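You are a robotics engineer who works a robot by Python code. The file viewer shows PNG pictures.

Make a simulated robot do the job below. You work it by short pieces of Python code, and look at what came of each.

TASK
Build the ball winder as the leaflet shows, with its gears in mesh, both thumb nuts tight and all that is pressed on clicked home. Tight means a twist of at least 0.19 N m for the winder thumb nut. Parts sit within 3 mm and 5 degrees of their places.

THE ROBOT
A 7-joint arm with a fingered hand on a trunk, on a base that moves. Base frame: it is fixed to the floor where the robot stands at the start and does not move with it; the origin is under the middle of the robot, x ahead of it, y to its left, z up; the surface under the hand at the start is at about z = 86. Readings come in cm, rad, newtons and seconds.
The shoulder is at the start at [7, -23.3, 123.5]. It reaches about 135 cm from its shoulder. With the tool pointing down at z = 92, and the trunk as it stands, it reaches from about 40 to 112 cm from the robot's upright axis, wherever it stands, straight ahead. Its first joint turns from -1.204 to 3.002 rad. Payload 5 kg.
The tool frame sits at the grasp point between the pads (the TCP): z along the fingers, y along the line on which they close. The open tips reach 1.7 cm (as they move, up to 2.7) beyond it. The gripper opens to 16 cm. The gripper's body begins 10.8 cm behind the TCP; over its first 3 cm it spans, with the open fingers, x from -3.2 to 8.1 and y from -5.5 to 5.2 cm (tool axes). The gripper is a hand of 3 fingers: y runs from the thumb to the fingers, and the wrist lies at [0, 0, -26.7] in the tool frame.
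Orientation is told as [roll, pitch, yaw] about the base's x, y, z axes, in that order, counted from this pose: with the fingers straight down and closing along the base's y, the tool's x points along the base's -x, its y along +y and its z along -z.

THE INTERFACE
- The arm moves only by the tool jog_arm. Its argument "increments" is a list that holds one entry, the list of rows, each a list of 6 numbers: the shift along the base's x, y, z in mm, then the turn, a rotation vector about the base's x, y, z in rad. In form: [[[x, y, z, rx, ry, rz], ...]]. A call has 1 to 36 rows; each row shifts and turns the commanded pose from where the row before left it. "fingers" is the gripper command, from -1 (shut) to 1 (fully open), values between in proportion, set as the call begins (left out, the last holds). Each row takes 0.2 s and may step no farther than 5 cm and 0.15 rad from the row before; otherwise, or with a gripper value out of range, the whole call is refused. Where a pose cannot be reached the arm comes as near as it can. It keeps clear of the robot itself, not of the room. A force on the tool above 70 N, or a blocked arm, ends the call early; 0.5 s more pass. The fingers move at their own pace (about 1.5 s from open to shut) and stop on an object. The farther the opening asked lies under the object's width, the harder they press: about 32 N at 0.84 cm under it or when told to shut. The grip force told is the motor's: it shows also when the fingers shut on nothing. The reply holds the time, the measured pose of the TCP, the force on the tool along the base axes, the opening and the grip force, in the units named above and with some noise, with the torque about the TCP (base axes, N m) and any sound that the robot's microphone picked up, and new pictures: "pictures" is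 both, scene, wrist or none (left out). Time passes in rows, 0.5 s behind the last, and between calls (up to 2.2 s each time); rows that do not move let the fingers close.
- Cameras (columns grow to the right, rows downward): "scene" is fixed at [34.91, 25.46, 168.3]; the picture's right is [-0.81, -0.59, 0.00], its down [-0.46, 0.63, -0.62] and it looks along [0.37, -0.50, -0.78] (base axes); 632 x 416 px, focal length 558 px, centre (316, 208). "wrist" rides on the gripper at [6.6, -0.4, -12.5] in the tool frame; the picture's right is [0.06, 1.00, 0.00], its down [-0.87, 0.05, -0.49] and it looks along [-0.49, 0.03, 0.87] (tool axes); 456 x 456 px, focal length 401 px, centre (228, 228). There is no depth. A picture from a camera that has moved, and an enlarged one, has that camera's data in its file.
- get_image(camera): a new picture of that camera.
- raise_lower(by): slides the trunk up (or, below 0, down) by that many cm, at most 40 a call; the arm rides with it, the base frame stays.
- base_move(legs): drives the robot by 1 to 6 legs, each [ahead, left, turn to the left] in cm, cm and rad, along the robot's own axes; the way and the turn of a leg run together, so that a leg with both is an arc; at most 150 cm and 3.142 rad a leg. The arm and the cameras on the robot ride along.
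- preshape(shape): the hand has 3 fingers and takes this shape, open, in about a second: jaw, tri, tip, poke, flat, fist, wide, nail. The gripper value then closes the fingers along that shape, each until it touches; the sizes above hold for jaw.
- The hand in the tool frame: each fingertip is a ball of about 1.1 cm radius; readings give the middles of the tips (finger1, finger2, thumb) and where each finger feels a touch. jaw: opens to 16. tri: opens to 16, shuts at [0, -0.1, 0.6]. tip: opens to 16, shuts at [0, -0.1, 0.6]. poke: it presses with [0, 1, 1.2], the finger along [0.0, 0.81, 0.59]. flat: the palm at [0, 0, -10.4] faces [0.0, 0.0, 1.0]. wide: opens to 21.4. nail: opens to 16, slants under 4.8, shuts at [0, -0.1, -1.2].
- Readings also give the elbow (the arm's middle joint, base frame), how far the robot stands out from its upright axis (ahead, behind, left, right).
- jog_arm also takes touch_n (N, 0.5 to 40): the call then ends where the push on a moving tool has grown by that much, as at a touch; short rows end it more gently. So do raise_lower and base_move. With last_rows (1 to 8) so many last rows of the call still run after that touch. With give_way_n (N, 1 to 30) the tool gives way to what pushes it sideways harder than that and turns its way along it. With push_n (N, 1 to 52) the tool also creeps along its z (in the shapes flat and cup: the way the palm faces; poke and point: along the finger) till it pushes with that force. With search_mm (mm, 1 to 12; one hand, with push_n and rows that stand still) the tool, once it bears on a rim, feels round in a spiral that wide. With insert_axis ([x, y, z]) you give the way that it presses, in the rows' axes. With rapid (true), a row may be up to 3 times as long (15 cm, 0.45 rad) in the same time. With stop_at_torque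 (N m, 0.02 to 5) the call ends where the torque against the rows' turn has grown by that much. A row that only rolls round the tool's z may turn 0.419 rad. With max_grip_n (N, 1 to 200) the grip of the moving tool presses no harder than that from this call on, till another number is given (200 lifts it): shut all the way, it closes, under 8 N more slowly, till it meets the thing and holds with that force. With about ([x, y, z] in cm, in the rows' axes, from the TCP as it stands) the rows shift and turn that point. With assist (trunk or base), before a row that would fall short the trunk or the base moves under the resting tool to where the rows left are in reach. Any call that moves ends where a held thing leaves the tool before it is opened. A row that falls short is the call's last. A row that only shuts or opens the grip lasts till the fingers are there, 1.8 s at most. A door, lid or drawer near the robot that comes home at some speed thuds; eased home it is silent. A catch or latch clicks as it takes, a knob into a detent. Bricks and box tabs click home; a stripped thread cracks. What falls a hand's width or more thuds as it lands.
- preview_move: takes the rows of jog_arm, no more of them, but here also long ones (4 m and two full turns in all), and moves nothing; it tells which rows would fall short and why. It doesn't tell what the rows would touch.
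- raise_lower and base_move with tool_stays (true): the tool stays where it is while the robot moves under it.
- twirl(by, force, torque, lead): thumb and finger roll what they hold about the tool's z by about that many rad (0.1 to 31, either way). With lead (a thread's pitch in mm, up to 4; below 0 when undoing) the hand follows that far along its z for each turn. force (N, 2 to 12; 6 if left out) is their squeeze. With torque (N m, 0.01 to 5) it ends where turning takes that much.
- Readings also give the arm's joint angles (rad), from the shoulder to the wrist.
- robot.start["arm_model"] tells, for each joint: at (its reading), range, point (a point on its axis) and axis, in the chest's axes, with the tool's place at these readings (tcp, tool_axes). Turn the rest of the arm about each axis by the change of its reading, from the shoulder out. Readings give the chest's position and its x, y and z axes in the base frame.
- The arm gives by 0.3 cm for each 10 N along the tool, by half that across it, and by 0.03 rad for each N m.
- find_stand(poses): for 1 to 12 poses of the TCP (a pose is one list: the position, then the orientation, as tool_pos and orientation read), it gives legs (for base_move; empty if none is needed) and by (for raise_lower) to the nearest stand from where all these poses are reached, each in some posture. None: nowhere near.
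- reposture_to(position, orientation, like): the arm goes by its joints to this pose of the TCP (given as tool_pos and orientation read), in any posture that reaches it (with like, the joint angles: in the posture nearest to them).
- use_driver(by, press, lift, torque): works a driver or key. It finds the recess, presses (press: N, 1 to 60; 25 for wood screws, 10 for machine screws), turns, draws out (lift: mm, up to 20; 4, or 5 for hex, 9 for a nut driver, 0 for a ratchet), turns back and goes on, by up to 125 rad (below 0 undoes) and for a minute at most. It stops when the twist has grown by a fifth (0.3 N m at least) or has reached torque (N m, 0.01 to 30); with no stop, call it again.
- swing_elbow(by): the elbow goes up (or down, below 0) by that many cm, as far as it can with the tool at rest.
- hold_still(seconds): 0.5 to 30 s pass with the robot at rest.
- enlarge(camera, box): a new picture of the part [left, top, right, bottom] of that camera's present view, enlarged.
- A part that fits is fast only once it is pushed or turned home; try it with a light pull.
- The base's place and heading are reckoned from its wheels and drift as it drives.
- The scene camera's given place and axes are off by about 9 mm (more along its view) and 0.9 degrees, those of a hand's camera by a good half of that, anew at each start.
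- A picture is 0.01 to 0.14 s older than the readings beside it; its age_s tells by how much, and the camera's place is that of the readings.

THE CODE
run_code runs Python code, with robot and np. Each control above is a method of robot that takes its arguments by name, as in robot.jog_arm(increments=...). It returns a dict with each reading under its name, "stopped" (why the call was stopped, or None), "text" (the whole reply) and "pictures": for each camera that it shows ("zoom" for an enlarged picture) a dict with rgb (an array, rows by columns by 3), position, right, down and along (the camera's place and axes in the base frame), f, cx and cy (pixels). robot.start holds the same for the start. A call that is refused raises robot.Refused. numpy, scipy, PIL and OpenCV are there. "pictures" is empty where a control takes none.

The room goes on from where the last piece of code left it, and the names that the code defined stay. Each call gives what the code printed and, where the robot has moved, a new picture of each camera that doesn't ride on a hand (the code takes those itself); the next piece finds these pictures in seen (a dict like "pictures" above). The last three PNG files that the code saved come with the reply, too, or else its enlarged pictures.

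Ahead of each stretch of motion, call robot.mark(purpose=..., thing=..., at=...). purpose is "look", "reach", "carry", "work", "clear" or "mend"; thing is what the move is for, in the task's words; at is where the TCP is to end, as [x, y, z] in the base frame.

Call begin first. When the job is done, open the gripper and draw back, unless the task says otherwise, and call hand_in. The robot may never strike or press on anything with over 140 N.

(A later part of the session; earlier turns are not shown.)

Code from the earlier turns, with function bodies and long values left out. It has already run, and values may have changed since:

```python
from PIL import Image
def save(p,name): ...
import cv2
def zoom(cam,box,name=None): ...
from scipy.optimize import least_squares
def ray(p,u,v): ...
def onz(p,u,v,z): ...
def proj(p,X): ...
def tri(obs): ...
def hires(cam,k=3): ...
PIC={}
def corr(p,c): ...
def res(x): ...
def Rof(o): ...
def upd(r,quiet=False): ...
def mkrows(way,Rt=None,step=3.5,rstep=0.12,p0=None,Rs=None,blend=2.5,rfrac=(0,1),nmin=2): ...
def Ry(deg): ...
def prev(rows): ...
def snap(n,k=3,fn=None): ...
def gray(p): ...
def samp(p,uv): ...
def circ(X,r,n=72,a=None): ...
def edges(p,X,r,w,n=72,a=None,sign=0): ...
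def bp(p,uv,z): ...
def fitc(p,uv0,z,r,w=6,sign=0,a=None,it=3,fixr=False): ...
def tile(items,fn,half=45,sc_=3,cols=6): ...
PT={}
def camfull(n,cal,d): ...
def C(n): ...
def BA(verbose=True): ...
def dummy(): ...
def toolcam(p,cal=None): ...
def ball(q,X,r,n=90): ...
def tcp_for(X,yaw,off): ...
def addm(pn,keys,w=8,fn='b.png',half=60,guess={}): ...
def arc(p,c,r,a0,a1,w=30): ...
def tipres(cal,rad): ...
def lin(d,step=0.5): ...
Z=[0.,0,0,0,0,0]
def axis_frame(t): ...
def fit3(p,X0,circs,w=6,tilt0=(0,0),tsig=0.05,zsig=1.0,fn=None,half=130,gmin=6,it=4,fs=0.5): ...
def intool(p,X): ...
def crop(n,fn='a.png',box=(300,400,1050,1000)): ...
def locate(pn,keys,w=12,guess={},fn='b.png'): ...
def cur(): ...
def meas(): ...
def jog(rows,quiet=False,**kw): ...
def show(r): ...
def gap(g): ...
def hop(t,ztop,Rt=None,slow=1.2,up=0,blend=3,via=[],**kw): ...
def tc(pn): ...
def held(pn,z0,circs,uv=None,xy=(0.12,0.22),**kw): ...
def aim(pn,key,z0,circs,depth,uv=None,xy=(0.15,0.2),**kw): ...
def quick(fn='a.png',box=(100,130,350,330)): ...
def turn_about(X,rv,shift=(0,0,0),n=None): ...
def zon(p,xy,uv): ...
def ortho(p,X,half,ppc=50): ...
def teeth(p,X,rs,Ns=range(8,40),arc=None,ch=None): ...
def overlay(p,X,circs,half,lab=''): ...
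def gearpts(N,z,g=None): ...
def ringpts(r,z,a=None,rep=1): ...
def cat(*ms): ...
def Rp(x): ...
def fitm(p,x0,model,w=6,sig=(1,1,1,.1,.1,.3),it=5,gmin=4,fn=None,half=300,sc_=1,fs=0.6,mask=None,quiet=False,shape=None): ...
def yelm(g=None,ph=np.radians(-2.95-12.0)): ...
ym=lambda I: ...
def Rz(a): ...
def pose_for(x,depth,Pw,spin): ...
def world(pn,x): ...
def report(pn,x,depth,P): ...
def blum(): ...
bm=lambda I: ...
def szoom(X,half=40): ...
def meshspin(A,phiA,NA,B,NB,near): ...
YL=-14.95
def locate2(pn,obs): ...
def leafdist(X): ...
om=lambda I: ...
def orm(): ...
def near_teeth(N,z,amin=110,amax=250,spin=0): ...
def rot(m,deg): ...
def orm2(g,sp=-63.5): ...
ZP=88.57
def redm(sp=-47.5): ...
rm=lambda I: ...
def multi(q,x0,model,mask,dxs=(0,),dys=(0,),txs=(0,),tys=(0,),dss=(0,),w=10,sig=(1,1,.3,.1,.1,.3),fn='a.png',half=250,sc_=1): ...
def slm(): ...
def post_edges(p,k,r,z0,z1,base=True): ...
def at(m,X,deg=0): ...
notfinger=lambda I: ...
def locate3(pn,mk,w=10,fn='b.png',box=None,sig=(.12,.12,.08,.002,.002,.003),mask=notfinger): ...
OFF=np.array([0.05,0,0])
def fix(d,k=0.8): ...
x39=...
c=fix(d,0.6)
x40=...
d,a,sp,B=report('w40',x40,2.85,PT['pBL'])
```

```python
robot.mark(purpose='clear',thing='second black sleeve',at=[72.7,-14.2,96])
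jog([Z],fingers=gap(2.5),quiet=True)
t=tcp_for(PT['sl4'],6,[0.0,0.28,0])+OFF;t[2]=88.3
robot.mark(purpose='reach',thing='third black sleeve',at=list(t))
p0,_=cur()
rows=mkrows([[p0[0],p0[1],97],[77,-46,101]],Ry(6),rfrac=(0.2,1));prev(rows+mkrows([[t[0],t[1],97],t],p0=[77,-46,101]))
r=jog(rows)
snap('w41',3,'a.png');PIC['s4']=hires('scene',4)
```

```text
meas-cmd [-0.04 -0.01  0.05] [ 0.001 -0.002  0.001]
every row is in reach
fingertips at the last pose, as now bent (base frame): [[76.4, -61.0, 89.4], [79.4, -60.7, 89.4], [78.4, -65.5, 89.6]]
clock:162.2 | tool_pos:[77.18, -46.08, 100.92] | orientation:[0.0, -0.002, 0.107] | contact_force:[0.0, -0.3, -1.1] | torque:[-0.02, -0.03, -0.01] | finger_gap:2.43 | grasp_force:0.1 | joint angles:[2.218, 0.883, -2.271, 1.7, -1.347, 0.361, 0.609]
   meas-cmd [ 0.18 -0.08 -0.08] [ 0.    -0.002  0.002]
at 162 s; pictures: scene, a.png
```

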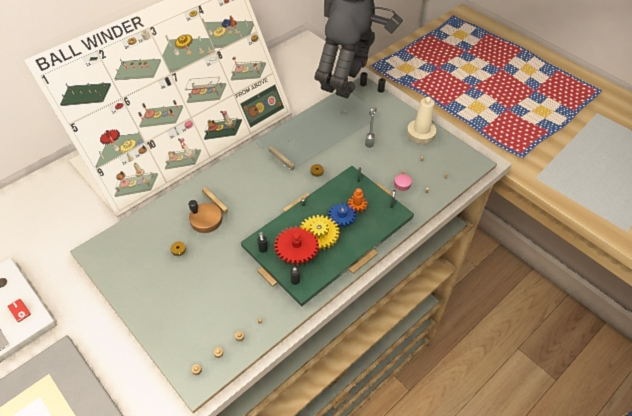

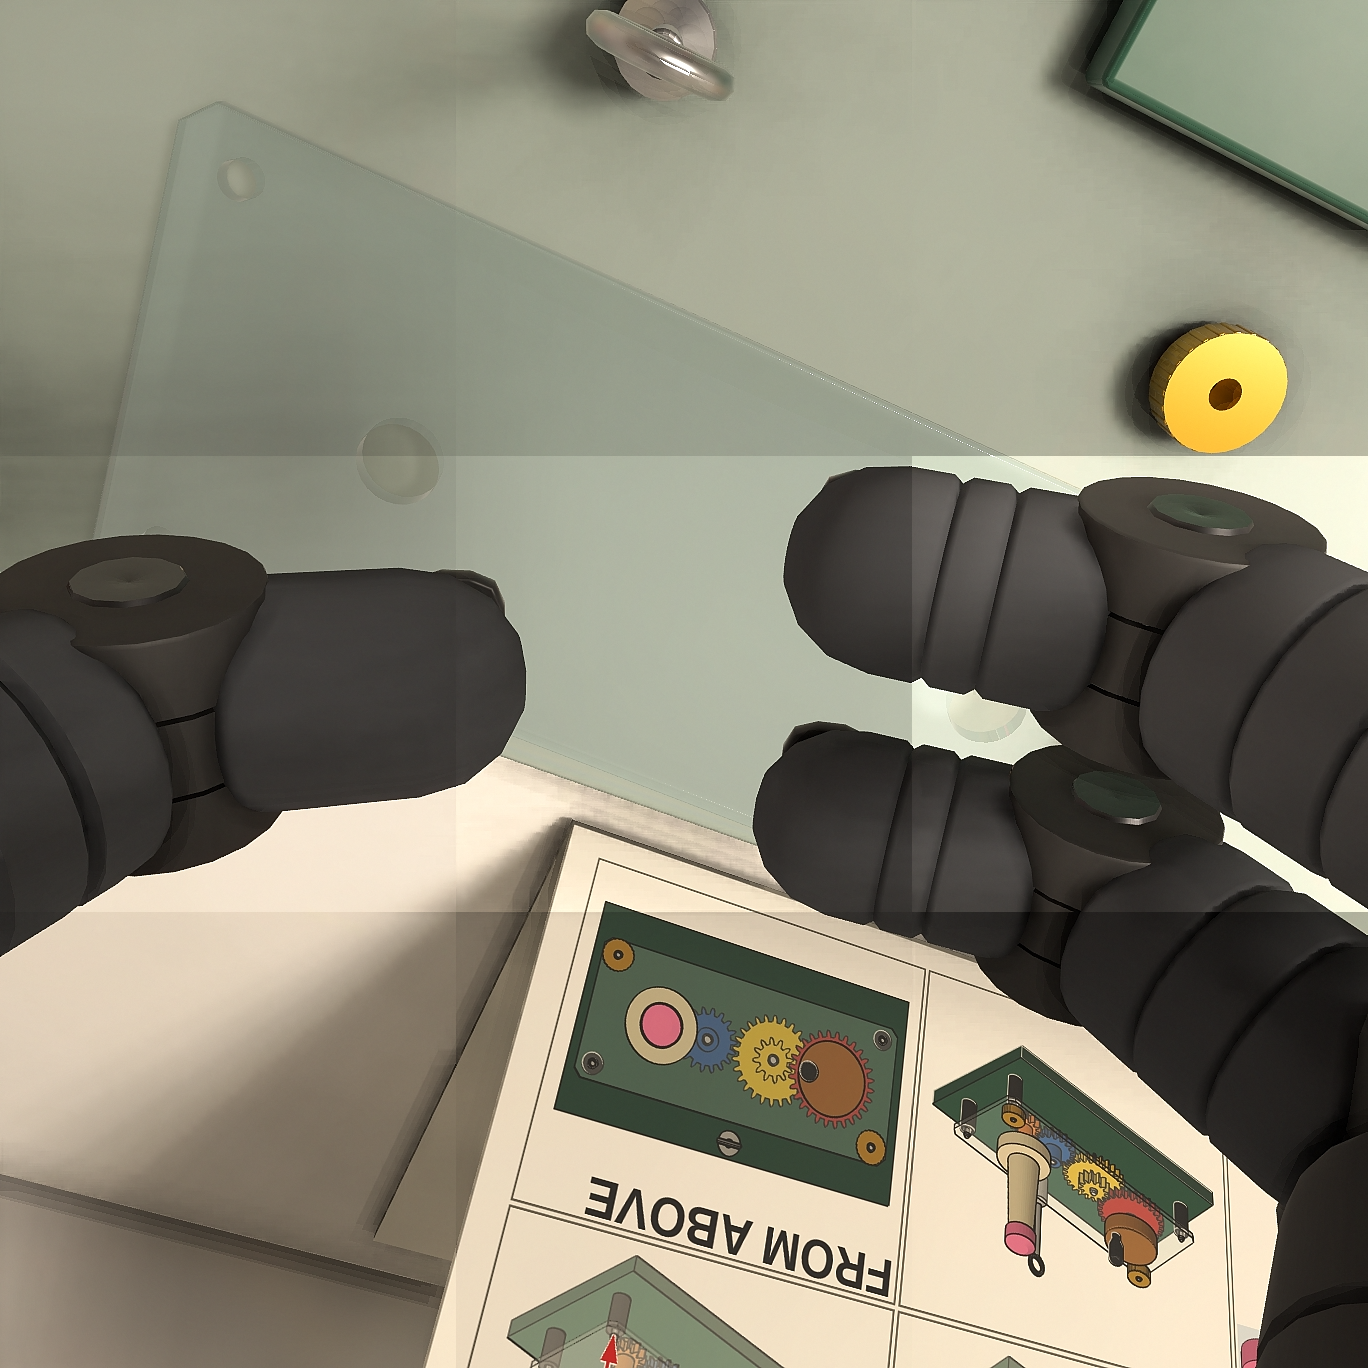

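```python
z=zoom('wrist',[175,285,315,425],'a.png')
p=C('s4');its=[]
for k in ['sl3','sl4']:
    best=None
    for du in (-4,0,4):
        for dv in (-4,0,4):
            X,rr,e,c=fitc(p,proj(p,PT[k])+[du,dv],90.03,.35,w=3,sign=1)
            if abs(rr-.34)<.04 and(best is None or e<best[2]):best=(X,rr,e,c)
    print(k,best);PT[k]=best[0];its.append((p,best[3],[proj(p,circ(best[0],.8,30)),proj(p,circ(best[0]-[0,0,2.85],.8,30))],k))
tile(its,'b.png',half=50,sc_=3)
```

```text
sl3 (array([ 82.45 , -62.394,  90.03 ]), np.float64(0.3330235636503384), np.float64(0.1259314218031483), array([1456.285,  296.149]))
sl4 (array([ 78.098, -62.818,  90.03 ]), np.float64(0.33591351155768717), np.float64(0.02006637223420385), array([1528.788,  321.436]))
at 162 s; pictures: a.png, b.png
```

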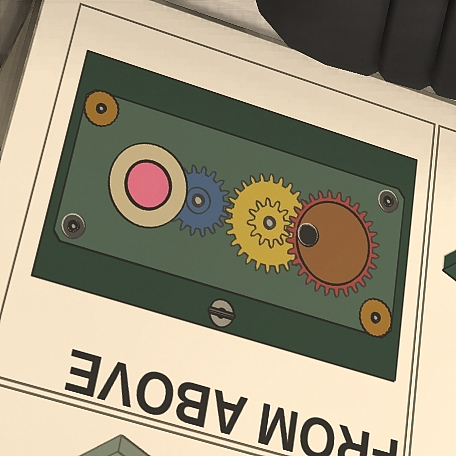

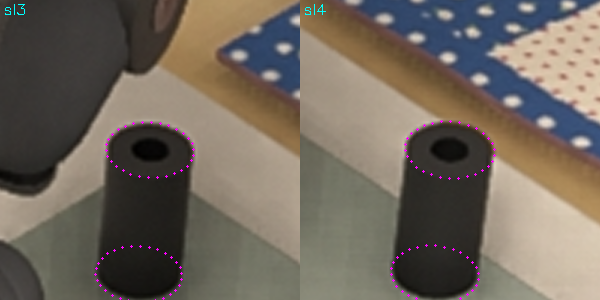

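```python
t=tcp_for(PT['sl4'],6,[0.0,0.28,0])+OFF;t[2]=90.7
r=jog(mkrows([[t[0],t[1],95],t],Ry(6)))
snap('w42',3);crop('w42',box=(250,250,1100,1150))
x42=multi(tc('w42'),[0,0.28,90.03-r['tool_pos'][2],0,0,0],slm(),None,dxs=(-.3,-.15,0,.15,.3),dys=(-.3,-.15,0,.15,.3),sig=(1,1,.3,.01,.01,1e-4),fn=None)
x42b=multi(tc('w42'),x42+[4.37,0,0,0,0,0],slm(),None,dxs=(-.15,0,.15),dys=(-.15,0,.15),sig=(1,1,.1,.01,.01,1e-4),fn=None)
print(world('w42',x42)[0],world('w42',x42b)[0])
```

```text
clock:164.5 | tool_pos:[78.33, -63.16, 90.52] | orientation:[-0.002, -0.002, 0.107] | contact_force:[-0.4, -0.8, 0.5] | torque:[-0.03, 0.03, -0.03] | finger_gap:2.43 | grasp_force:0.0 | joint angles:[2.112, 0.993, -2.377, 1.475, -1.257, 0.307, 0.305]
   meas-cmd [ 0.15 -0.06 -0.18] [-0.002 -0.002  0.002]
fitm [ 0.08   0.343 -0.48 ] tilt [ 0.1 -0.3] spin 0.0 inl 176 / 177 
fitm [ 4.477  0.296 -0.508] tilt [ 0.  -0.5] spin -0.0 inl 174 / 177 
[ 78.174 -62.737  90.075] [ 82.549 -62.307  90.044]
at 164 s; pictures: scene, a.png
```

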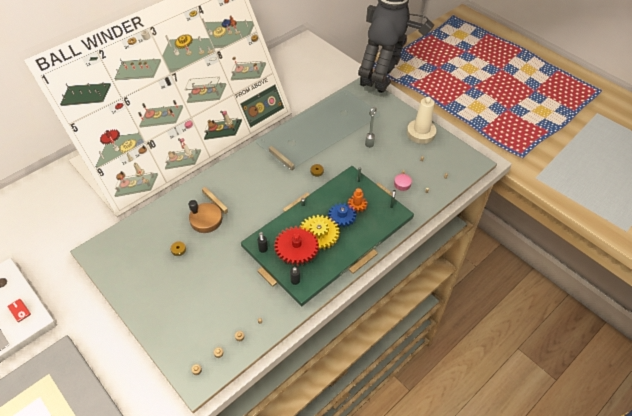

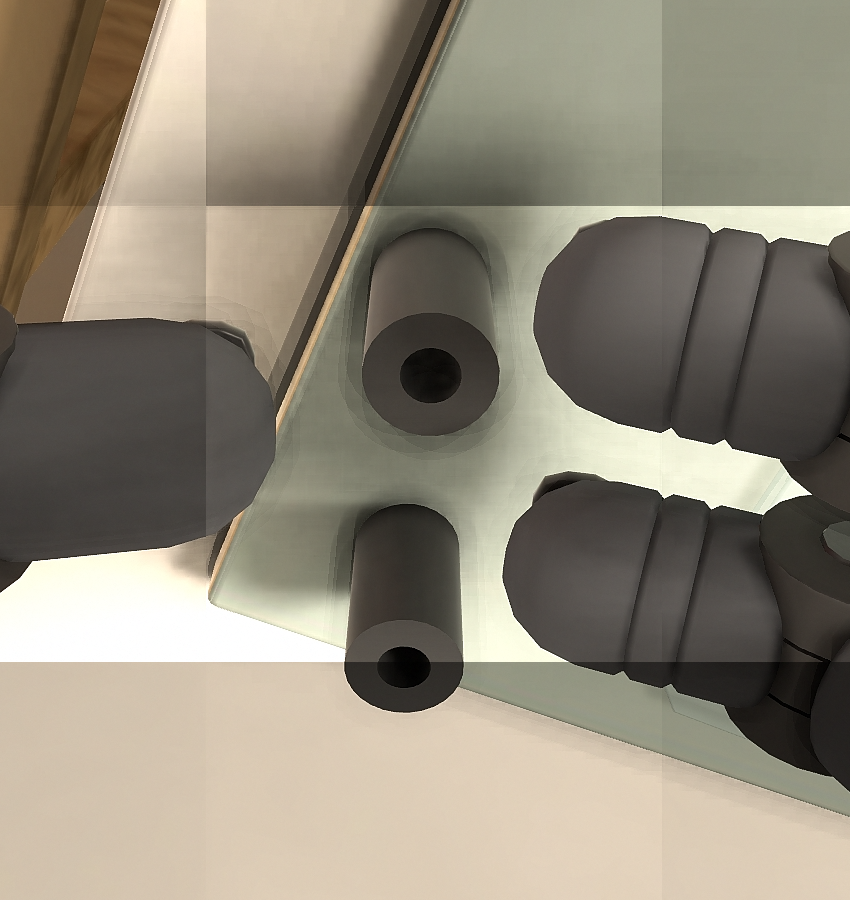

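```python
PT['sl3']=np.array([82.5,-62.35,90.03])
jog(lin(Ry(6)@[-0.03,0.05,0]+[0,0,-2.25],0.6),quiet=True)
r=jog([Z]*6,fingers=-1,max_grip_n=8)
assert r['grasp_force']>4 and 'touch: [[' in r['text']
xs=np.array([0.08,0.35,1.8,np.radians(-2.1),np.radians(1.0),0])
t,Rt=pose_for(xs,2.85,PT['pFR']+OFF+[0,0,0.6],np.radians(6));print(t)
robot.mark(purpose='carry',thing='third black sleeve',at=[t[0],t[1],90.2])
rows=hop(t,99.8,Rt,slow=0.8,up=0.8,blend=2.5);prev(rows)
jog(rows)
snap('w43',3)
x43=multi(tc('w43'),xs,slm(),None,dxs=(-.08,.08),dys=(-.08,.08),txs=(-3,0,3),tys=(-2,2),sig=(1,1,.1,.1,.1,1e-4),fn='a.png',half=200,sc_=1)
p=locate3('w43',lambda p:cat(post_edges(p,'pFR',.3,ZP,90.5),post_edges(p,'pBR',.3,ZP,91.5),post_edges(p,'gpin',.4,ZP,89.7),at(ringpts(0.335,0),PT['nut1']),at(ringpts(1.245,0),PT['nut1'])),box=(0,0,1368,1368))
d,a,sp,B=report('w43',x43,2.85,PT['pFR'])
```

```text
meas-cmd [-0.08  0.02  0.  ] [-0.002 -0.002  0.002]
clock:168.1 | tool_pos:[78.12, -63.01, 88.45] | orientation:[-0.002, -0.002, 0.107] | contact_force:[-0.1, 0.5, -0.4] | torque:[-0.02, 0.0, -0.02] | finger_gap:0.1 | grasp_force:7.9 | joint angles:[2.058, 1.011, -2.325, 1.473, -1.262, 0.274, 0.302]
   >> ['mean force: [0.1, 0.09, -0.14]', 'touch: [[0.57, 0.68, -1.2], [-0.8, 0.64, -1.19], [-0.21, -0.47, -1.36]]']
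   meas-cmd [-0.08  0.03  0.  ] [-0.002 -0.002  0.002]
[ 59.328 -34.837  94.878]
every row is in reach
fingertips at the last pose, as now bent (base frame): [[57.7, -34.4, 96.1], [60.7, -33.7, 96.1], [59.5, -36.3, 96.2]]
clock:172.2 | tool_pos:[59.36, -34.85, 94.8] | orientation:[0.037, -0.02, 0.102] | contact_force:[0.3, 0.6, 0.0] | torque:[0.02, 0.02, -0.02] | finger_gap:0.01 | grasp_force:8.4 | joint angles:[2.173, 1.033, -2.159, 2.234, -1.306, 0.195, 1.038]
   >> ['touch: [[0.54, 0.53, -1.17], [-0.87, 0.55, -1.17], [-0.13, -0.41, -1.36]]']
   meas-cmd [ 0.03 -0.01 -0.08] [ 0.001 -0.003 -0.002]
fitm [0.068 0.402 1.664] tilt [-3.7 -2.1] spin 0.0 inl 117 / 123 
locate w43 [-0.003 -0.008  0.    -0.077 -0.003 -0.234] inl 216 / 264
axis [-0.067  0.023  0.997] spin 6.04 mouth [ 59.326 -34.601  93.462] pin-mouth [-0.03   0.051 -0.222]
at 172 s; pictures: scene, a.png, b.png
```

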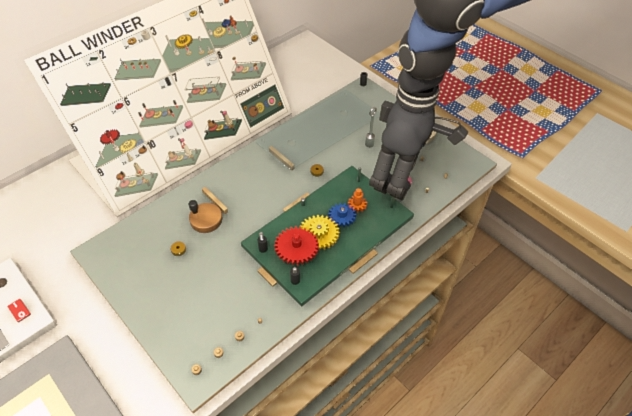

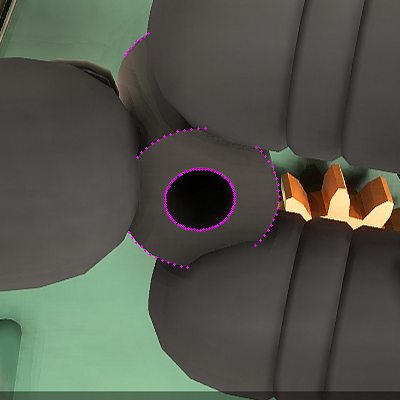

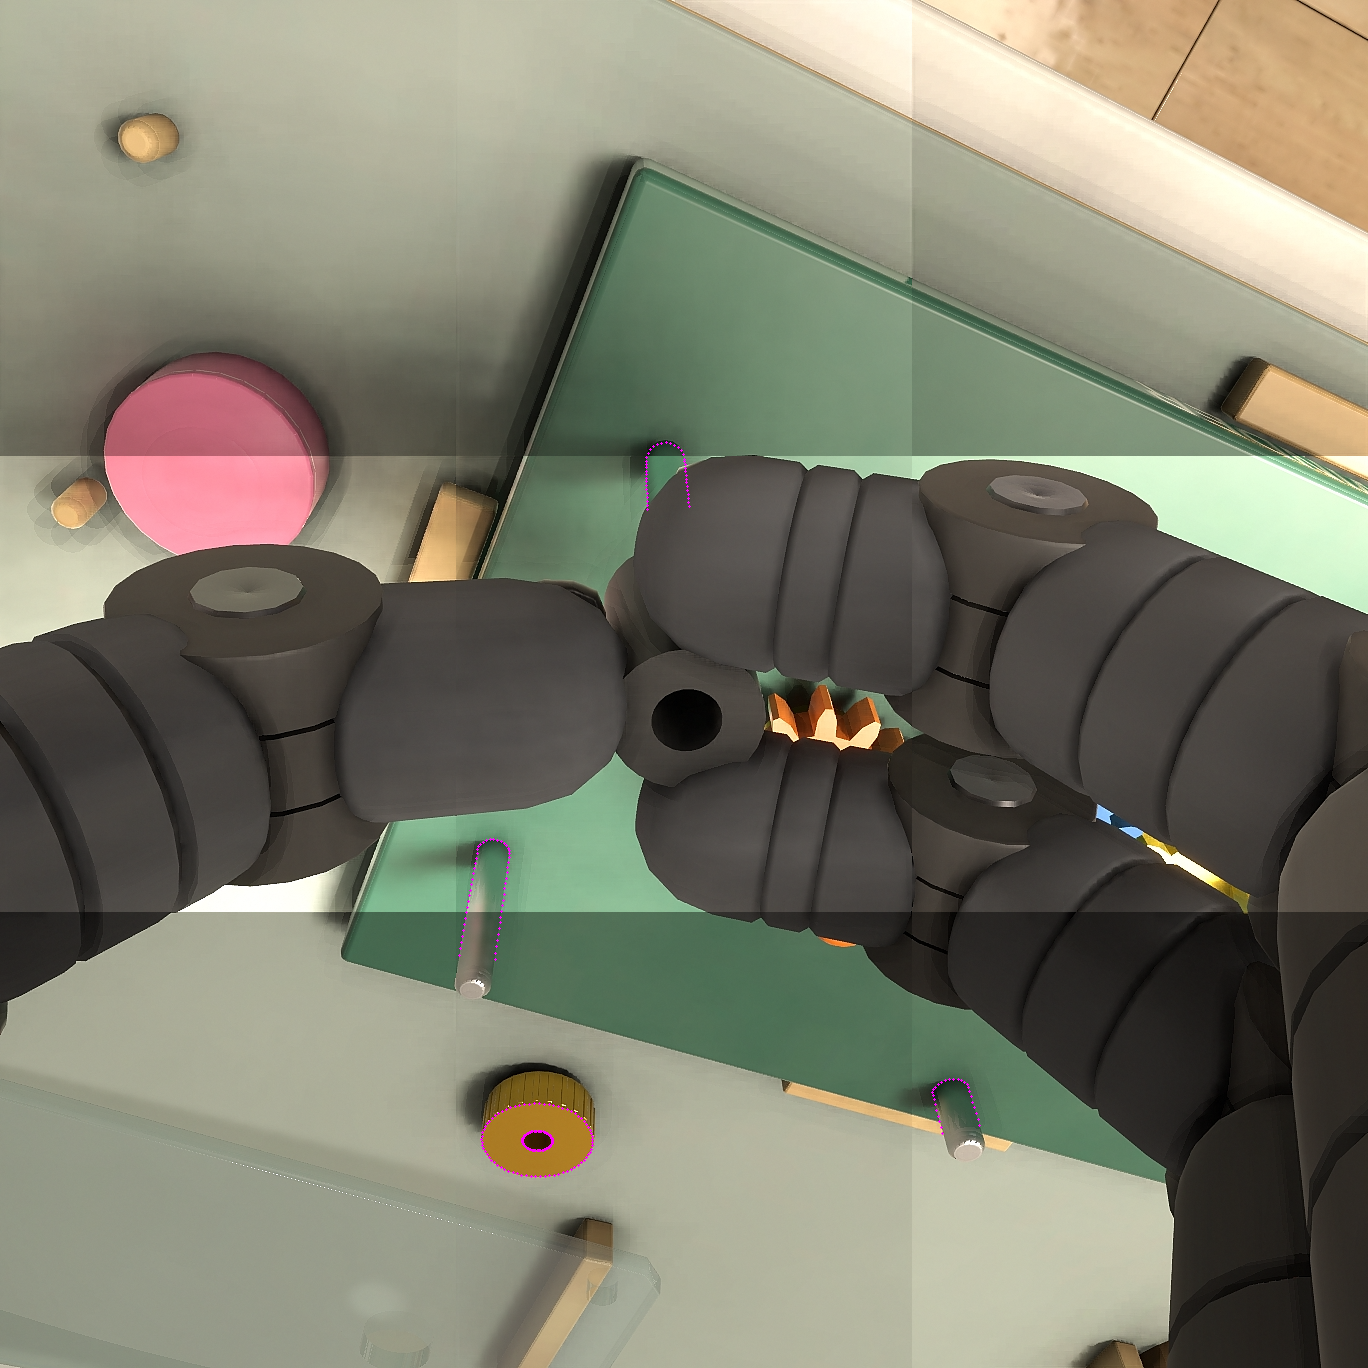

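```python
c=fix(d,0.5)
rv=np.cross(a,[0,0,1])*0.85
rows=turn_about(B,rv,[c[0],c[1],0],n=2)+lin([0,0,-2.1],0.3)+lin([0,0,-2.4],0.48)
r=jog(rows,touch_n=6)
quick(box=(80,100,380,400));
```

```text
shift [-0.069  0.045]
clock:175.4 | tool_pos:[59.32, -34.82, 90.13] | orientation:[0.06, 0.037, 0.105] | contact_force:[-1.0, 2.2, 0.4] | torque:[-0.06, -0.01, -0.01] | finger_gap:0.0 | grasp_force:7.8 | joint angles:[2.096, 1.019, -2.187, 2.187, -1.262, 0.185, 1.004]
   >> ['touch: [[0.61, 0.62, -1.18], [-0.8, 0.51, -1.23], [-0.2, -0.35, -1.25]]']
   meas-cmd [-0.02 -0.   -0.24] [-0.002 -0.001  0.   ]
at 175 s; pictures: scene, a.png
```

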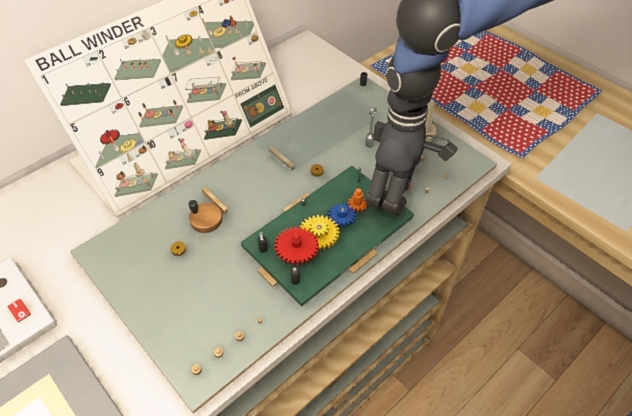

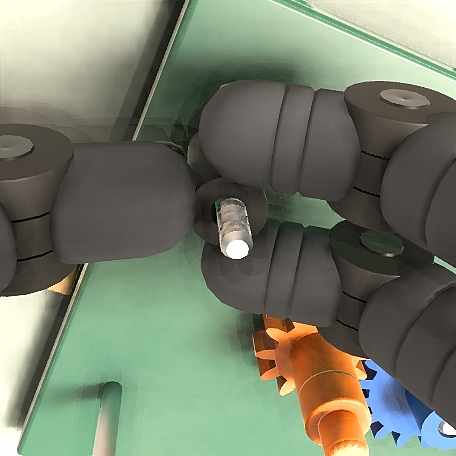

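```python
robot.mark(purpose='clear',thing='third black sleeve',at=[59.3,-34.8,96])
jog([Z],fingers=gap(2.5),quiet=True)
t=tcp_for(PT['sl3'],70,[0.0,0.28,0])+OFF;t[2]=88.35
robot.mark(purpose='reach',thing='fourth black sleeve',at=list(t))
rows=hop(t,99.0,Ry(70),blend=3,rfrac=(0.15,0.8));prev(rows)
r=jog(rows)
snap('w44',3);crop('w44',box=(250,300,1100,950))
x44=multi(tc('w44'),[0,0.28,90.03-r['tool_pos'][2],0,0,0],slm(),None,dxs=(-.15,0,.15),dys=(-.15,0,.15),sig=(1,1,.3,.01,.01,1e-4),fn=None)
```

```text
meas-cmd [ 0.01 -0.02 -0.22] [-0.001 -0.001 -0.001]
every row is in reach
fingertips at the last pose, as now bent (base frame): [[80.1, -63.2, 89.5], [81.2, -60.4, 89.5], [85.2, -63.4, 89.6]]
clock:181.9 | tool_pos:[82.61, -62.64, 88.37] | orientation:[0.001, -0.006, 1.224] | contact_force:[0.4, 0.4, -0.2] | torque:[0.0, 0.04, 0.01] | finger_gap:2.53 | grasp_force:0.1 | joint angles:[2.009, 0.925, -2.323, 1.347, -1.234, 0.335, -0.841]
   meas-cmd [-0.2  -0.19  0.02] [ 0.006 -0.001  0.002]
fitm [0.231 0.177 1.727] tilt [0.9 0.7] spin 0.0 inl 158 / 165
at 182 s; pictures: scene, a.png
```

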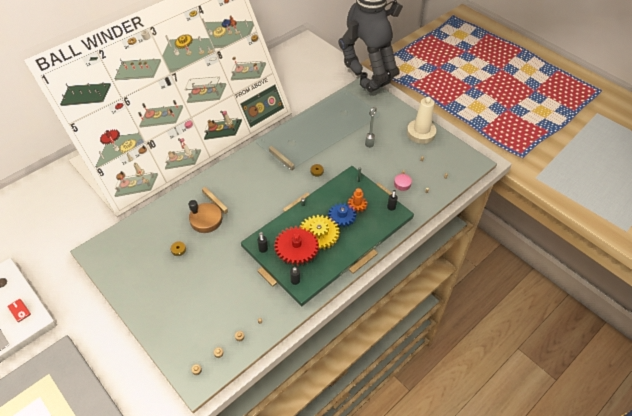

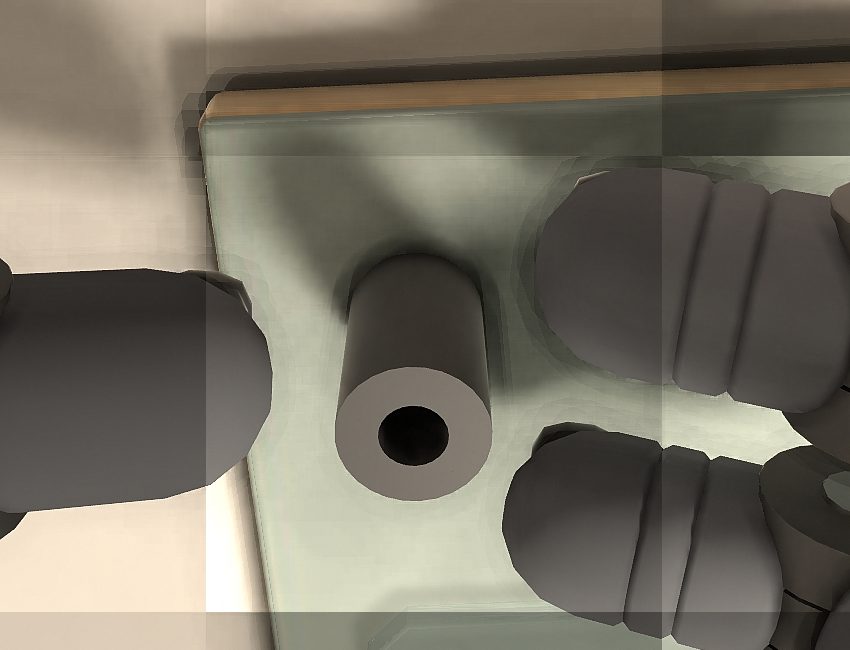

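```python
r=jog(lin([0.1,0.06,-0.05])+[Z]*6,fingers=-1,max_grip_n=8)
assert r['grasp_force']>4 and 'touch: [[' in r['text']
xs=np.array([0.08,0.36,1.77,np.radians(-2.4),np.radians(0.0),0])
t,Rt=pose_for(xs,2.85,PT['pBR']+OFF+[0,0,0.65],np.radians(77));print(t)
robot.mark(purpose='carry',thing='fourth black sleeve',at=[t[0],t[1],90.2])
rows=hop(t,99.8,Rt,slow=1.2,up=0.8,blend=2.5)
jog(rows)
snap('w45',3)
x45=multi(tc('w45'),xs,slm(),None,dxs=(-.08,.08),dys=(-.08,.08),txs=(-3,0,3),tys=(-2,2),sig=(1,1,.1,.1,.1,1e-4),fn='a.png',half=200,sc_=1)
p=locate3('w45',lambda p:cat(post_edges(p,'pBR',.3,ZP,89.6),post_edges(p,'gpin',.4,ZP,89.7),at(ringpts(0.335,0),PT['nut1']),at(ringpts(1.245,0),PT['nut1']),at(gearpts(26,0),[66.48,-21.885,89.8],4.0+YL)),box=(0,300,1368,1368))
d,a,sp,B=report('w45',x45,2.85,PT['pBR'])
```

```text
clock:183.8 | tool_pos:[82.93, -62.55, 88.29] | orientation:[0.001, -0.006, 1.224] | contact_force:[-0.3, 0.7, 0.8] | torque:[0.0, 0.0, 0.0] | finger_gap:0.27 | grasp_force:5.7 | joint angles:[2.005, 0.923, -2.323, 1.344, -1.234, 0.335, -0.843]
   >> ['mean force: [-0.05, 0.0, -0.01]', 'touch: [[0.61, 0.73, -1.14], [-0.93, 0.57, -1.24], [-0.16, -0.43, -1.29]]']
   meas-cmd [ 0.02 -0.16 -0.01] [ 0.006 -0.001  0.002]
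[ 67.767 -36.559  93.946]
clock:188.0 | tool_pos:[67.76, -36.63, 93.94] | orientation:[0.042, -0.001, 1.346] | contact_force:[0.2, -0.3, 0.2] | torque:[-0.01, 0.01, 0.0] | finger_gap:0.1 | grasp_force:8.0 | joint angles:[2.15, 0.904, -2.225, 1.99, -1.283, 0.279, -0.344]
   >> ['touch: [[0.55, 0.6, -1.32], [-0.81, 0.58, -1.19], [-0.12, -0.39, -1.34]]']
   meas-cmd [-0.01 -0.07 -0.01] [ 0.001 -0.     0.002]
fitm [0.126 0.345 1.865] tilt [-1.9  1.7] spin -0.0 inl 132 / 141 
locate w45 [-0.001  0.     0.     0.05  -0.026  0.01 ] inl 259 / 486
axis [0.019 0.025 1.   ] spin 77.27 mouth [ 67.35  -36.626  92.97 ] pin-mouth [ 0.107  0.21  -0.74 ]
at 188 s; pictures: scene, a.png, b.png
```

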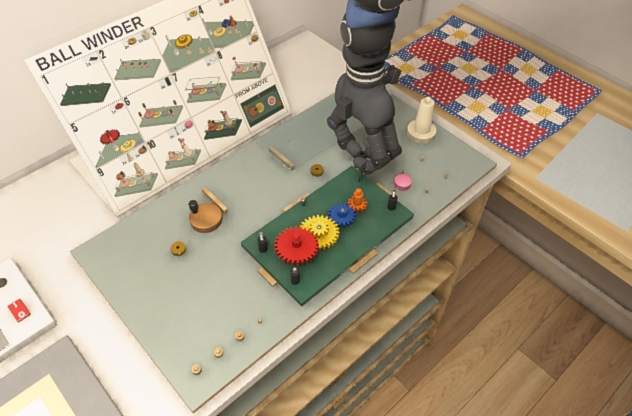

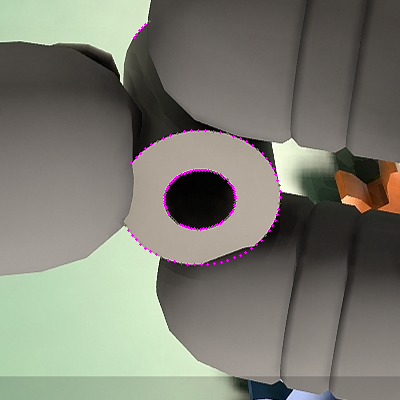

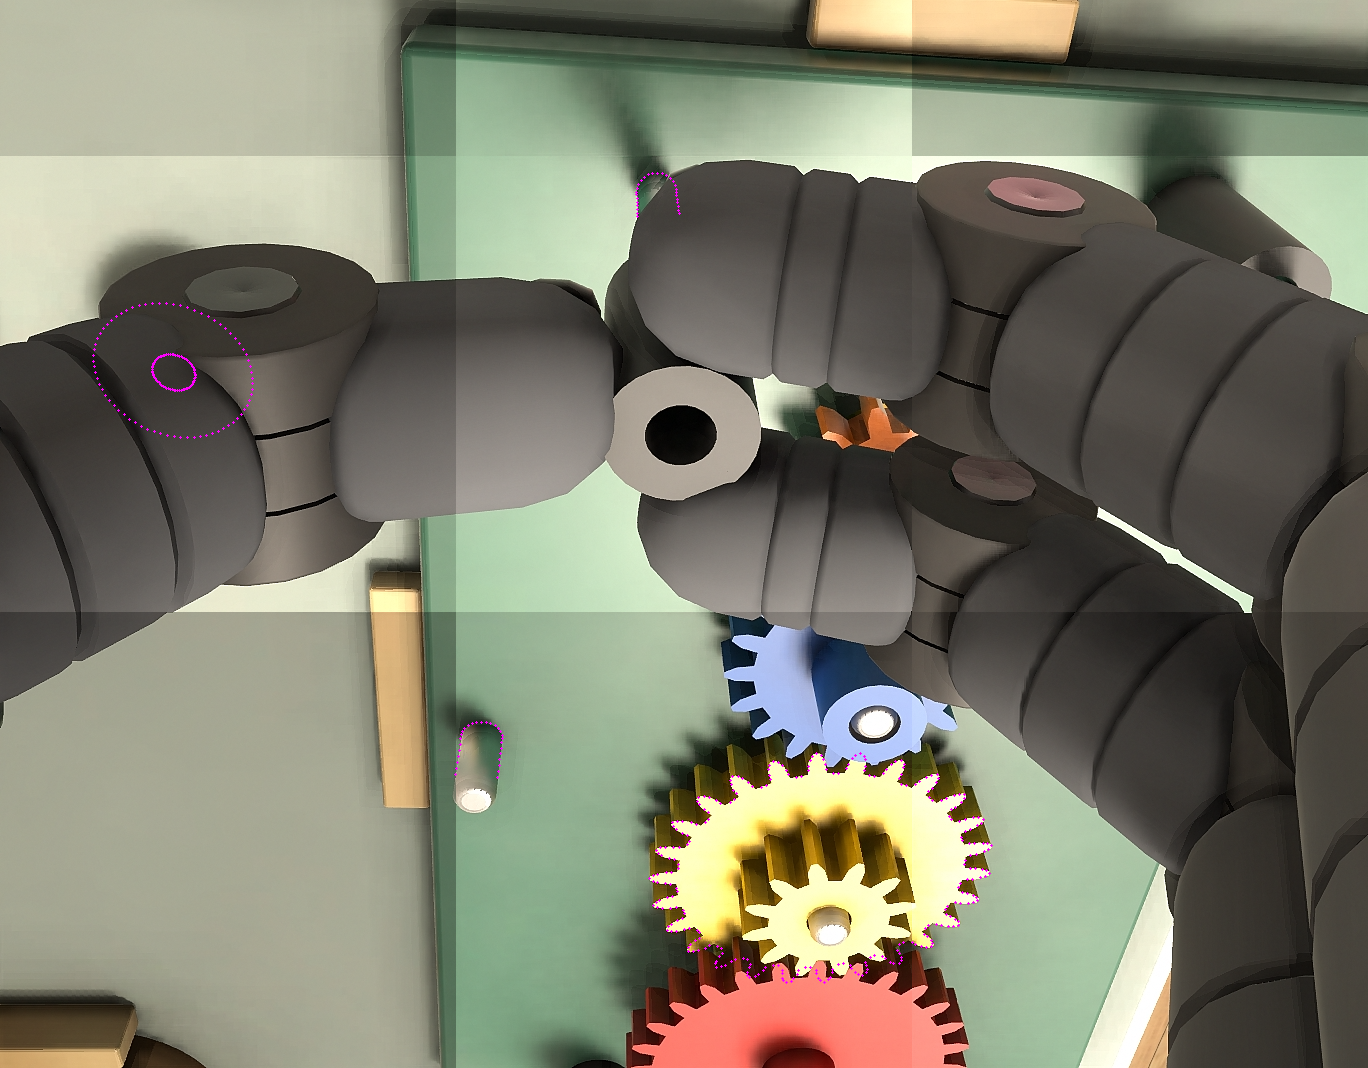

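```python
EM=np.array([0.04,0.0]);c=fix(d,0.6)
rows=turn_about(B,np.cross(a,[0,0,1])*0.7,[c[0],c[1],-0.3],n=2)+lin([0,0,-1.2],0.3)+lin([0,0,-2.4],0.48)
r=jog(rows,touch_n=6)
quick(box=(80,100,380,400));
```

```text
shift [0.079 0.167]
clock:190.6 | tool_pos:[67.86, -36.51, 90.05] | orientation:[0.029, -0.021, 1.345] | contact_force:[0.4, 0.3, 0.1] | torque:[0.01, 0.01, 0.0] | finger_gap:0.06 | grasp_force:7.9 | joint angles:[2.089, 0.922, -2.225, 1.997, -1.23, 0.213, -0.34]
   >> ['touch: [[0.59, 0.56, -1.24], [-0.78, 0.63, -1.2], [-0.22, -0.38, -1.4]]']
   meas-cmd [ 0.03 -0.1  -0.  ] [-0.    -0.004  0.001]
at 191 s; pictures: scene, a.png
```

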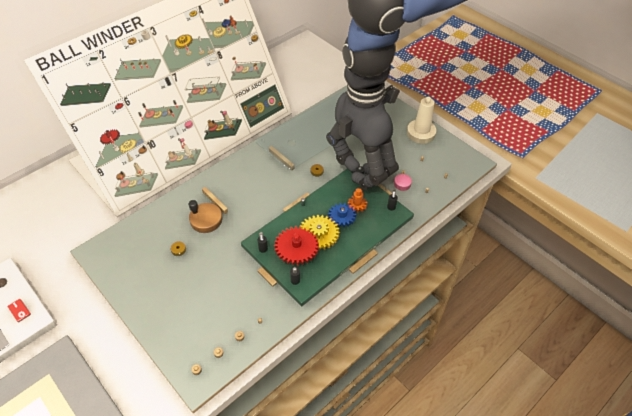

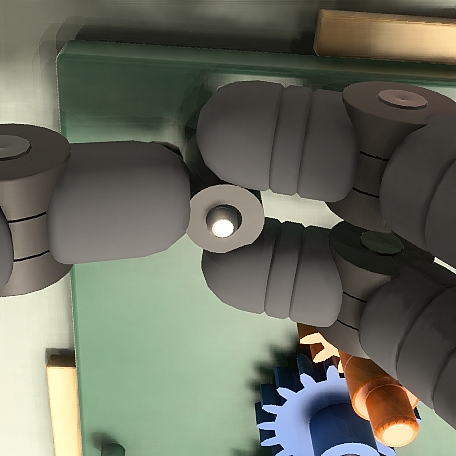

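```python
def enh(im,s=25,g=6):
    f=im.astype(np.float32);b=cv2.GaussianBlur(f,(0,0),s);return np.clip(128+g*(cv2.GaussianBlur(f,(0,0),0.8)-b),0,255).astype(np.uint8)
locate2('w41',[('nut1',fitc(C('w41'),(1225,394),88.43,.335,w=4,sign=1)[3],1)])
PIC['s5']=hires('scene',4)
ims=[enh(ortho(C(n),[82,-43,87.9],17,26)[170:-170]) for n in ['s3','w0','w41']]
Image.fromarray(np.vstack(ims)).save('a.png')
Image.fromarray(enh(PIC['s3']['rgb'][330:720,1000:1560],15,5)).resize((1120,780),Image.LANCZOS).save('b.png')
```

```text
locate w41 [-0.     0.     0.    -0.01  -0.015 -0.005] {'nut1': [-0.0, -0.0]}
at 191 s; pictures: a.png, b.png
```

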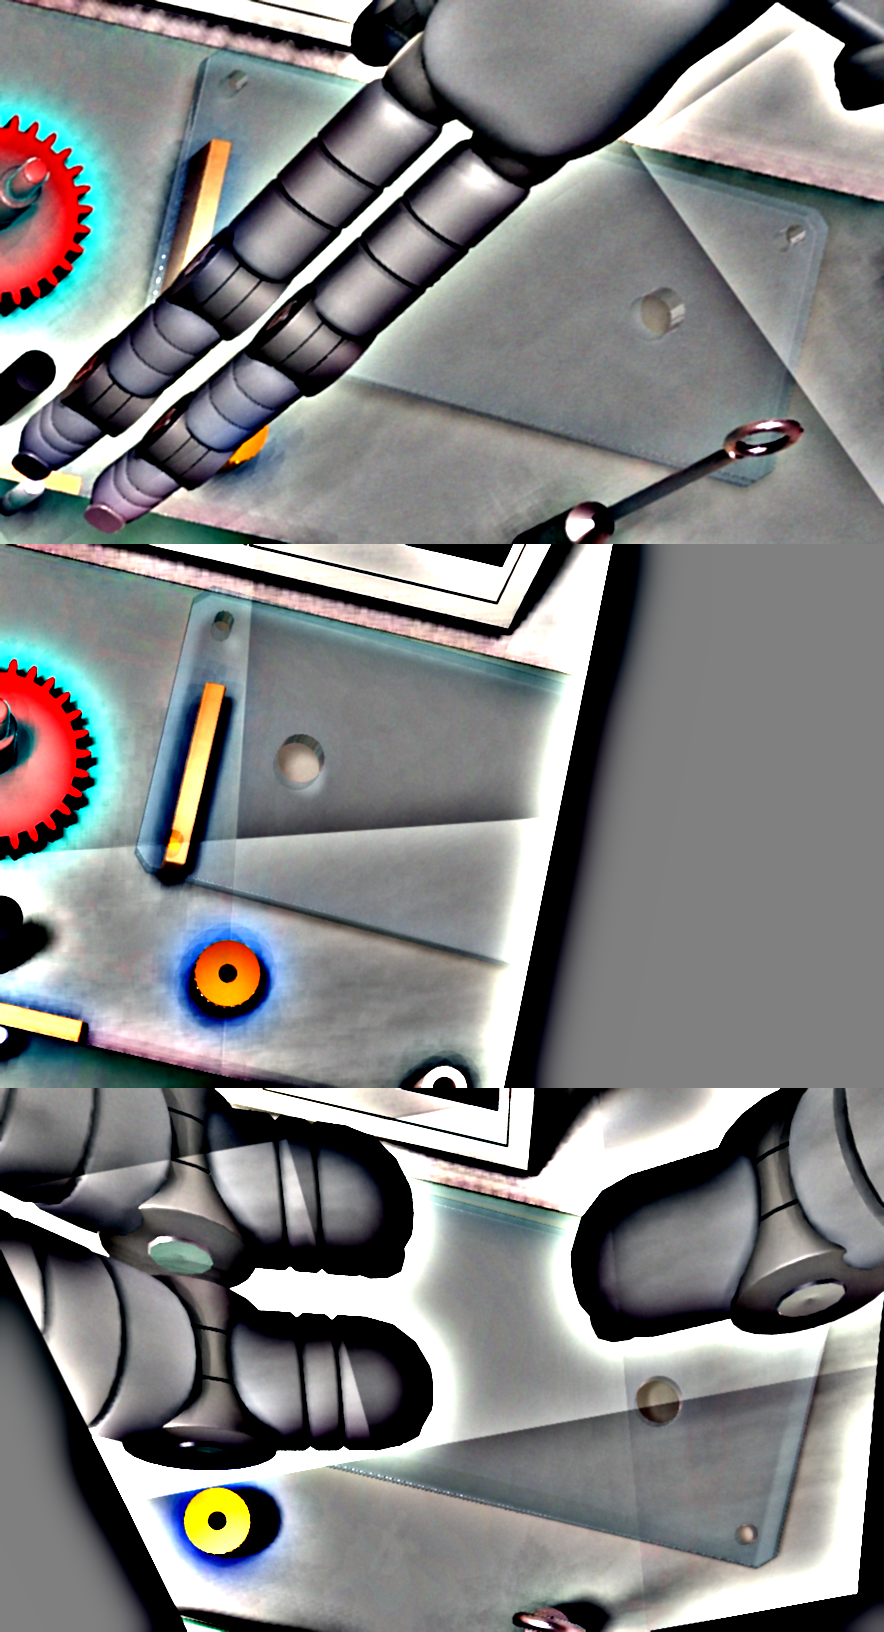

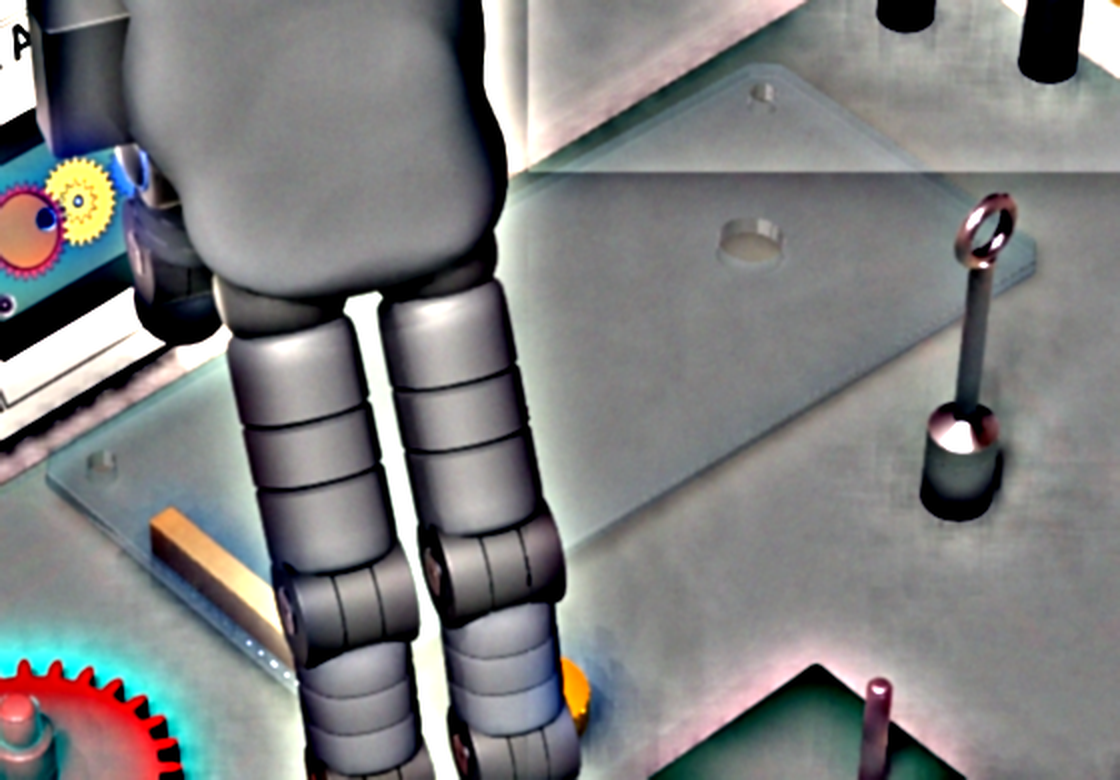

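```python
def seg(a,b,n):
    a=np.array(a,float);b=np.array(b,float);t=(np.arange(n)+.5)/n;return a+np.outer(t,b-a),np.tile(b-a,(n,1))
def covm(g):
    L,Wd,ch,th,rs,rb=g;ms=[]
    V=[(L,Wd-ch),(L-ch,Wd),(-L+ch,Wd),(-L,Wd-ch),(-L,-Wd+ch),(-L+ch,-Wd),(L-ch,-Wd),(L,-Wd+ch)];ns=[3,50,3,22,3,50,3,22]
    for z in (0,-th):
        for i in range(8):ms.append(seg((*V[i],z),(*V[(i+1)%8],z),ns[i]))
        for u in (-11.5,11.5):
            for v in (-4.2,4.2):ms.append(at(ringpts(rs,z,np.arange(0,360,15.)),[u,v,0]))
        for u in (7.5,-6.95):ms.append(at(ringpts(rb,z,np.arange(0,360,8.)),[u,0,0]))
    return cat(*ms)
def fitmulti(ps,x0,model,g0,ws=(6,4,3,2,2),gmin=1.0,sig=(1,1,1,.1,.1,.1),gs=0.3):
    y=np.r_[x0,g0].astype(float);y0=y.copy()
    for ww in ws:
        P,T=model(y[6:]);T=T/np.linalg.norm(T,axis=1)[:,None];D=[]
        for p in ps:
            H,W=p['rgb'].shape[:2];E=proj(p,y[:3]+P@Rp(y).T);Tt=proj(p,y[:3]+(P+0.01*T)@Rp(y).T)-E;Tt/=np.linalg.norm(Tt,axis=1)[:,None]
            N=np.stack([Tt[:,1],-Tt[:,0]],1);t=np.arange(-ww,ww+.01,0.25);uv=E[:,None]+N[:,None]*t[None,:,None]
            I=np.mean([samp(p,uv+Tt[:,None]*s) for s in (-1.5,0,1.5)],0);G=np.linalg.norm(np.gradient(I,axis=1)/0.25,axis=2)
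            i=(G*np.exp(-0.5*(t/ww)**2)).argmax(1);U=uv[np.arange(len(i)),i]
            ok=(i>0)&(i<len(t)-1)&(G.max(1)>gmin)&(G.max(1)<25)&(U[:,0]>3)&(U[:,0]<W-3)&(U[:,1]>3)&(U[:,1]<H-3)&(I.mean((1,2))>85)
            D.append((p,ok,U[ok],N[ok]))
        def res(y):
            Pm=y[:3]+model(y[6:])[0]@Rp(y).T
            return np.r_[np.concatenate([((proj(p,Pm[ok])-U)*N).sum(1) for p,ok,U,N in D]),(y[:6]-y0[:6])/sig,(y[6:]-y0[6:])/gs]
        s=least_squares(res,y,loss='cauchy',f_scale=max(.6,ww/4));y=s.x
    print('pos',y[:3],'tilt',np.degrees(y[3:5]).round(2),'spin',np.degrees(y[5]).round(2),'g',y[6:],'inl',(abs(s.fun)<1).sum(),'/',len(s.fun));return y
O={'hL':[('w0',376,997),('s3',None,None)]}
a_=tri([(C('w0'),545,910),(C('w15'),134,714),(C('w43'),602,1297)]);print('FL hole',a_)
b_=tri([(C('w41'),398,461),(C('s3'),1000+750/2,330+240/2)]);print('R big',b_)
c_=tri([(C('w0'),376,997),(C('w43'),395,1349),(C('w41'),987,712)]);print('L big',c_)
u=c_[0]-b_[0];u/=np.linalg.norm(u);sp=np.arctan2(u[1],u[0]);sl=np.arcsin(u[2]);print(np.degrees(sp),np.degrees(sl))
x0=np.r_[b_[0]+u*6.95+[0,0,0.25],np.sin(sp)*sl,-np.cos(sp)*sl,sp]
ps=[C(n) for n in ['w0','w15','w41','w43','s1','s2','s4']]
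yc=max([fitmulti(ps,x0,covm,[12.7,5.4,.5,th,.4,.92]) for th in (.4,.5,.6)],key=lambda y:0)
P,_=covm(yc[6:]);P=yc[:3]+P@Rp(yc).T
ims=[]
for n,box in [('w41',(50,60,650,560)),('w0',(100,780,700,1280))]:
    p=C(n);im=enh(p['rgb'],20,4)
    for q in proj(p,P):cv2.circle(im,(int(q[0]),int(q[1])),1,(255,0,255),-1)
    ims.append(im[box[1]:box[3],box[0]:box[2]])
Image.fromarray(np.hstack(ims)).save('a.png')
```

```text
FL hole (array([ 80.375, -32.486,  88.988]), [np.float64(0.11284074711164244), np.float64(0.085220733991669), np.float64(0.07631287468060945)])
R big (array([ 80.406, -51.335,  88.009]), [np.float64(0.04980538855376374), np.float64(0.049805388553776704)])
L big (array([ 83.627, -37.279,  88.75 ]), [np.float64(0.1347525021052345), np.float64(0.05157193963583519), np.float64(0.08975248872598705)])
77.0931224463182 2.9440635923991034
pos [ 81.996 -44.589  88.362] tilt [ 2.98 -0.77] spin 77.14 g [12.772  5.477  0.673  0.002  0.373  0.889] inl 1862 / 2431
pos [ 81.984 -44.586  88.385] tilt [ 2.89 -0.61] spin 77.1 g [12.765  5.387  0.567  0.472  0.37   0.889] inl 1841 / 2449
pos [ 81.984 -44.587  88.384] tilt [ 2.9  -0.61] spin 77.1 g [12.765  5.387  0.569  0.473  0.37   0.89 ] inl 1834 / 2446
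at 191 s; pictures: a.png
```

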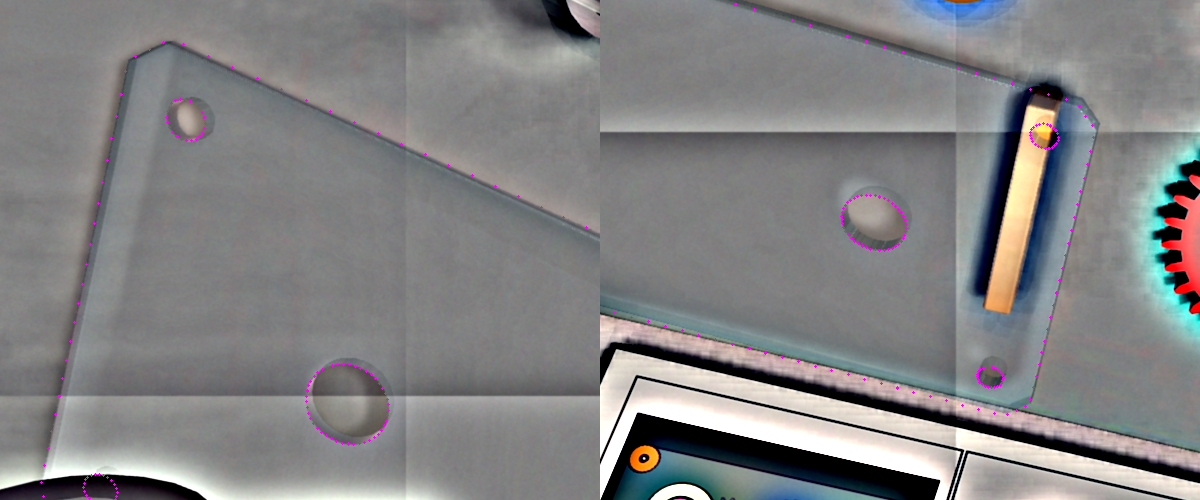

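```python
yc=fitmulti(ps,x0,covm,[12.76,5.39,.57,.48,.37,.89]);GC=yc[6:]
def cw(u,v,z=0,y=None):
    y=yc if y is None else y;return y[:3]+Rp(y)@[u,v,z]
for u in (0,2,3.5,5):
    E=cw(u,-5.39);T=cw(u,-7.2);print(u,'back edge',E,'front',cw(u,5.39),'leaf',leafdist(E).round(2),'thumb centre',leafdist(T-[0,0,.2]).round(2))
print('leaflet foot corner',tri([(C('w41'),573,821),(C('w0'),118,1125)]))
print('mat back edge',[onz(C('w41'),u,v,87.18) for u,v in [(505,757),(755,845)]])
print('nut1 in cover frame',Rp(yc).T@(PT['nut1']-yc[:3]),'guide',Rp(yc).T@(np.array([71.6,-47.5,88])-yc[:3]))
```

```text
pos [ 81.997 -44.589  88.362] tilt [ 2.98 -0.79] spin 77.14 g [12.773  5.479  0.672  0.003  0.373  0.889] inl 1833 / 2441
0 back edge [ 87.251 -45.789  88.372] front [ 76.742 -43.389  88.352] leaf 3.56 thumb centre 1.9
2 back edge [ 87.696 -43.842  88.479] front [ 77.186 -41.442  88.459] leaf 3.62 thumb centre 1.96
3.5 back edge [ 88.029 -42.381  88.559] front [ 77.52  -39.982  88.54 ] leaf 3.67 thumb centre 2.01
5 back edge [ 88.362 -40.921  88.64 ] front [ 77.853 -38.521  88.62 ] leaf 3.72 thumb centre 2.06
leaflet foot corner (array([ 90.257, -46.311,  86.383]), [np.float64(0.011526849097557112), np.float64(0.011526849097575642)])
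mat back edge [array([ 88.02, -48.3 ,  87.18]), array([ 89.607, -41.473,  87.18 ])]
nut1 in cover frame [ 8.306  8.346 -0.364] guide [-5.164  9.488 -0.068]
at 191 s; pictures: none, as the robot has not moved
```

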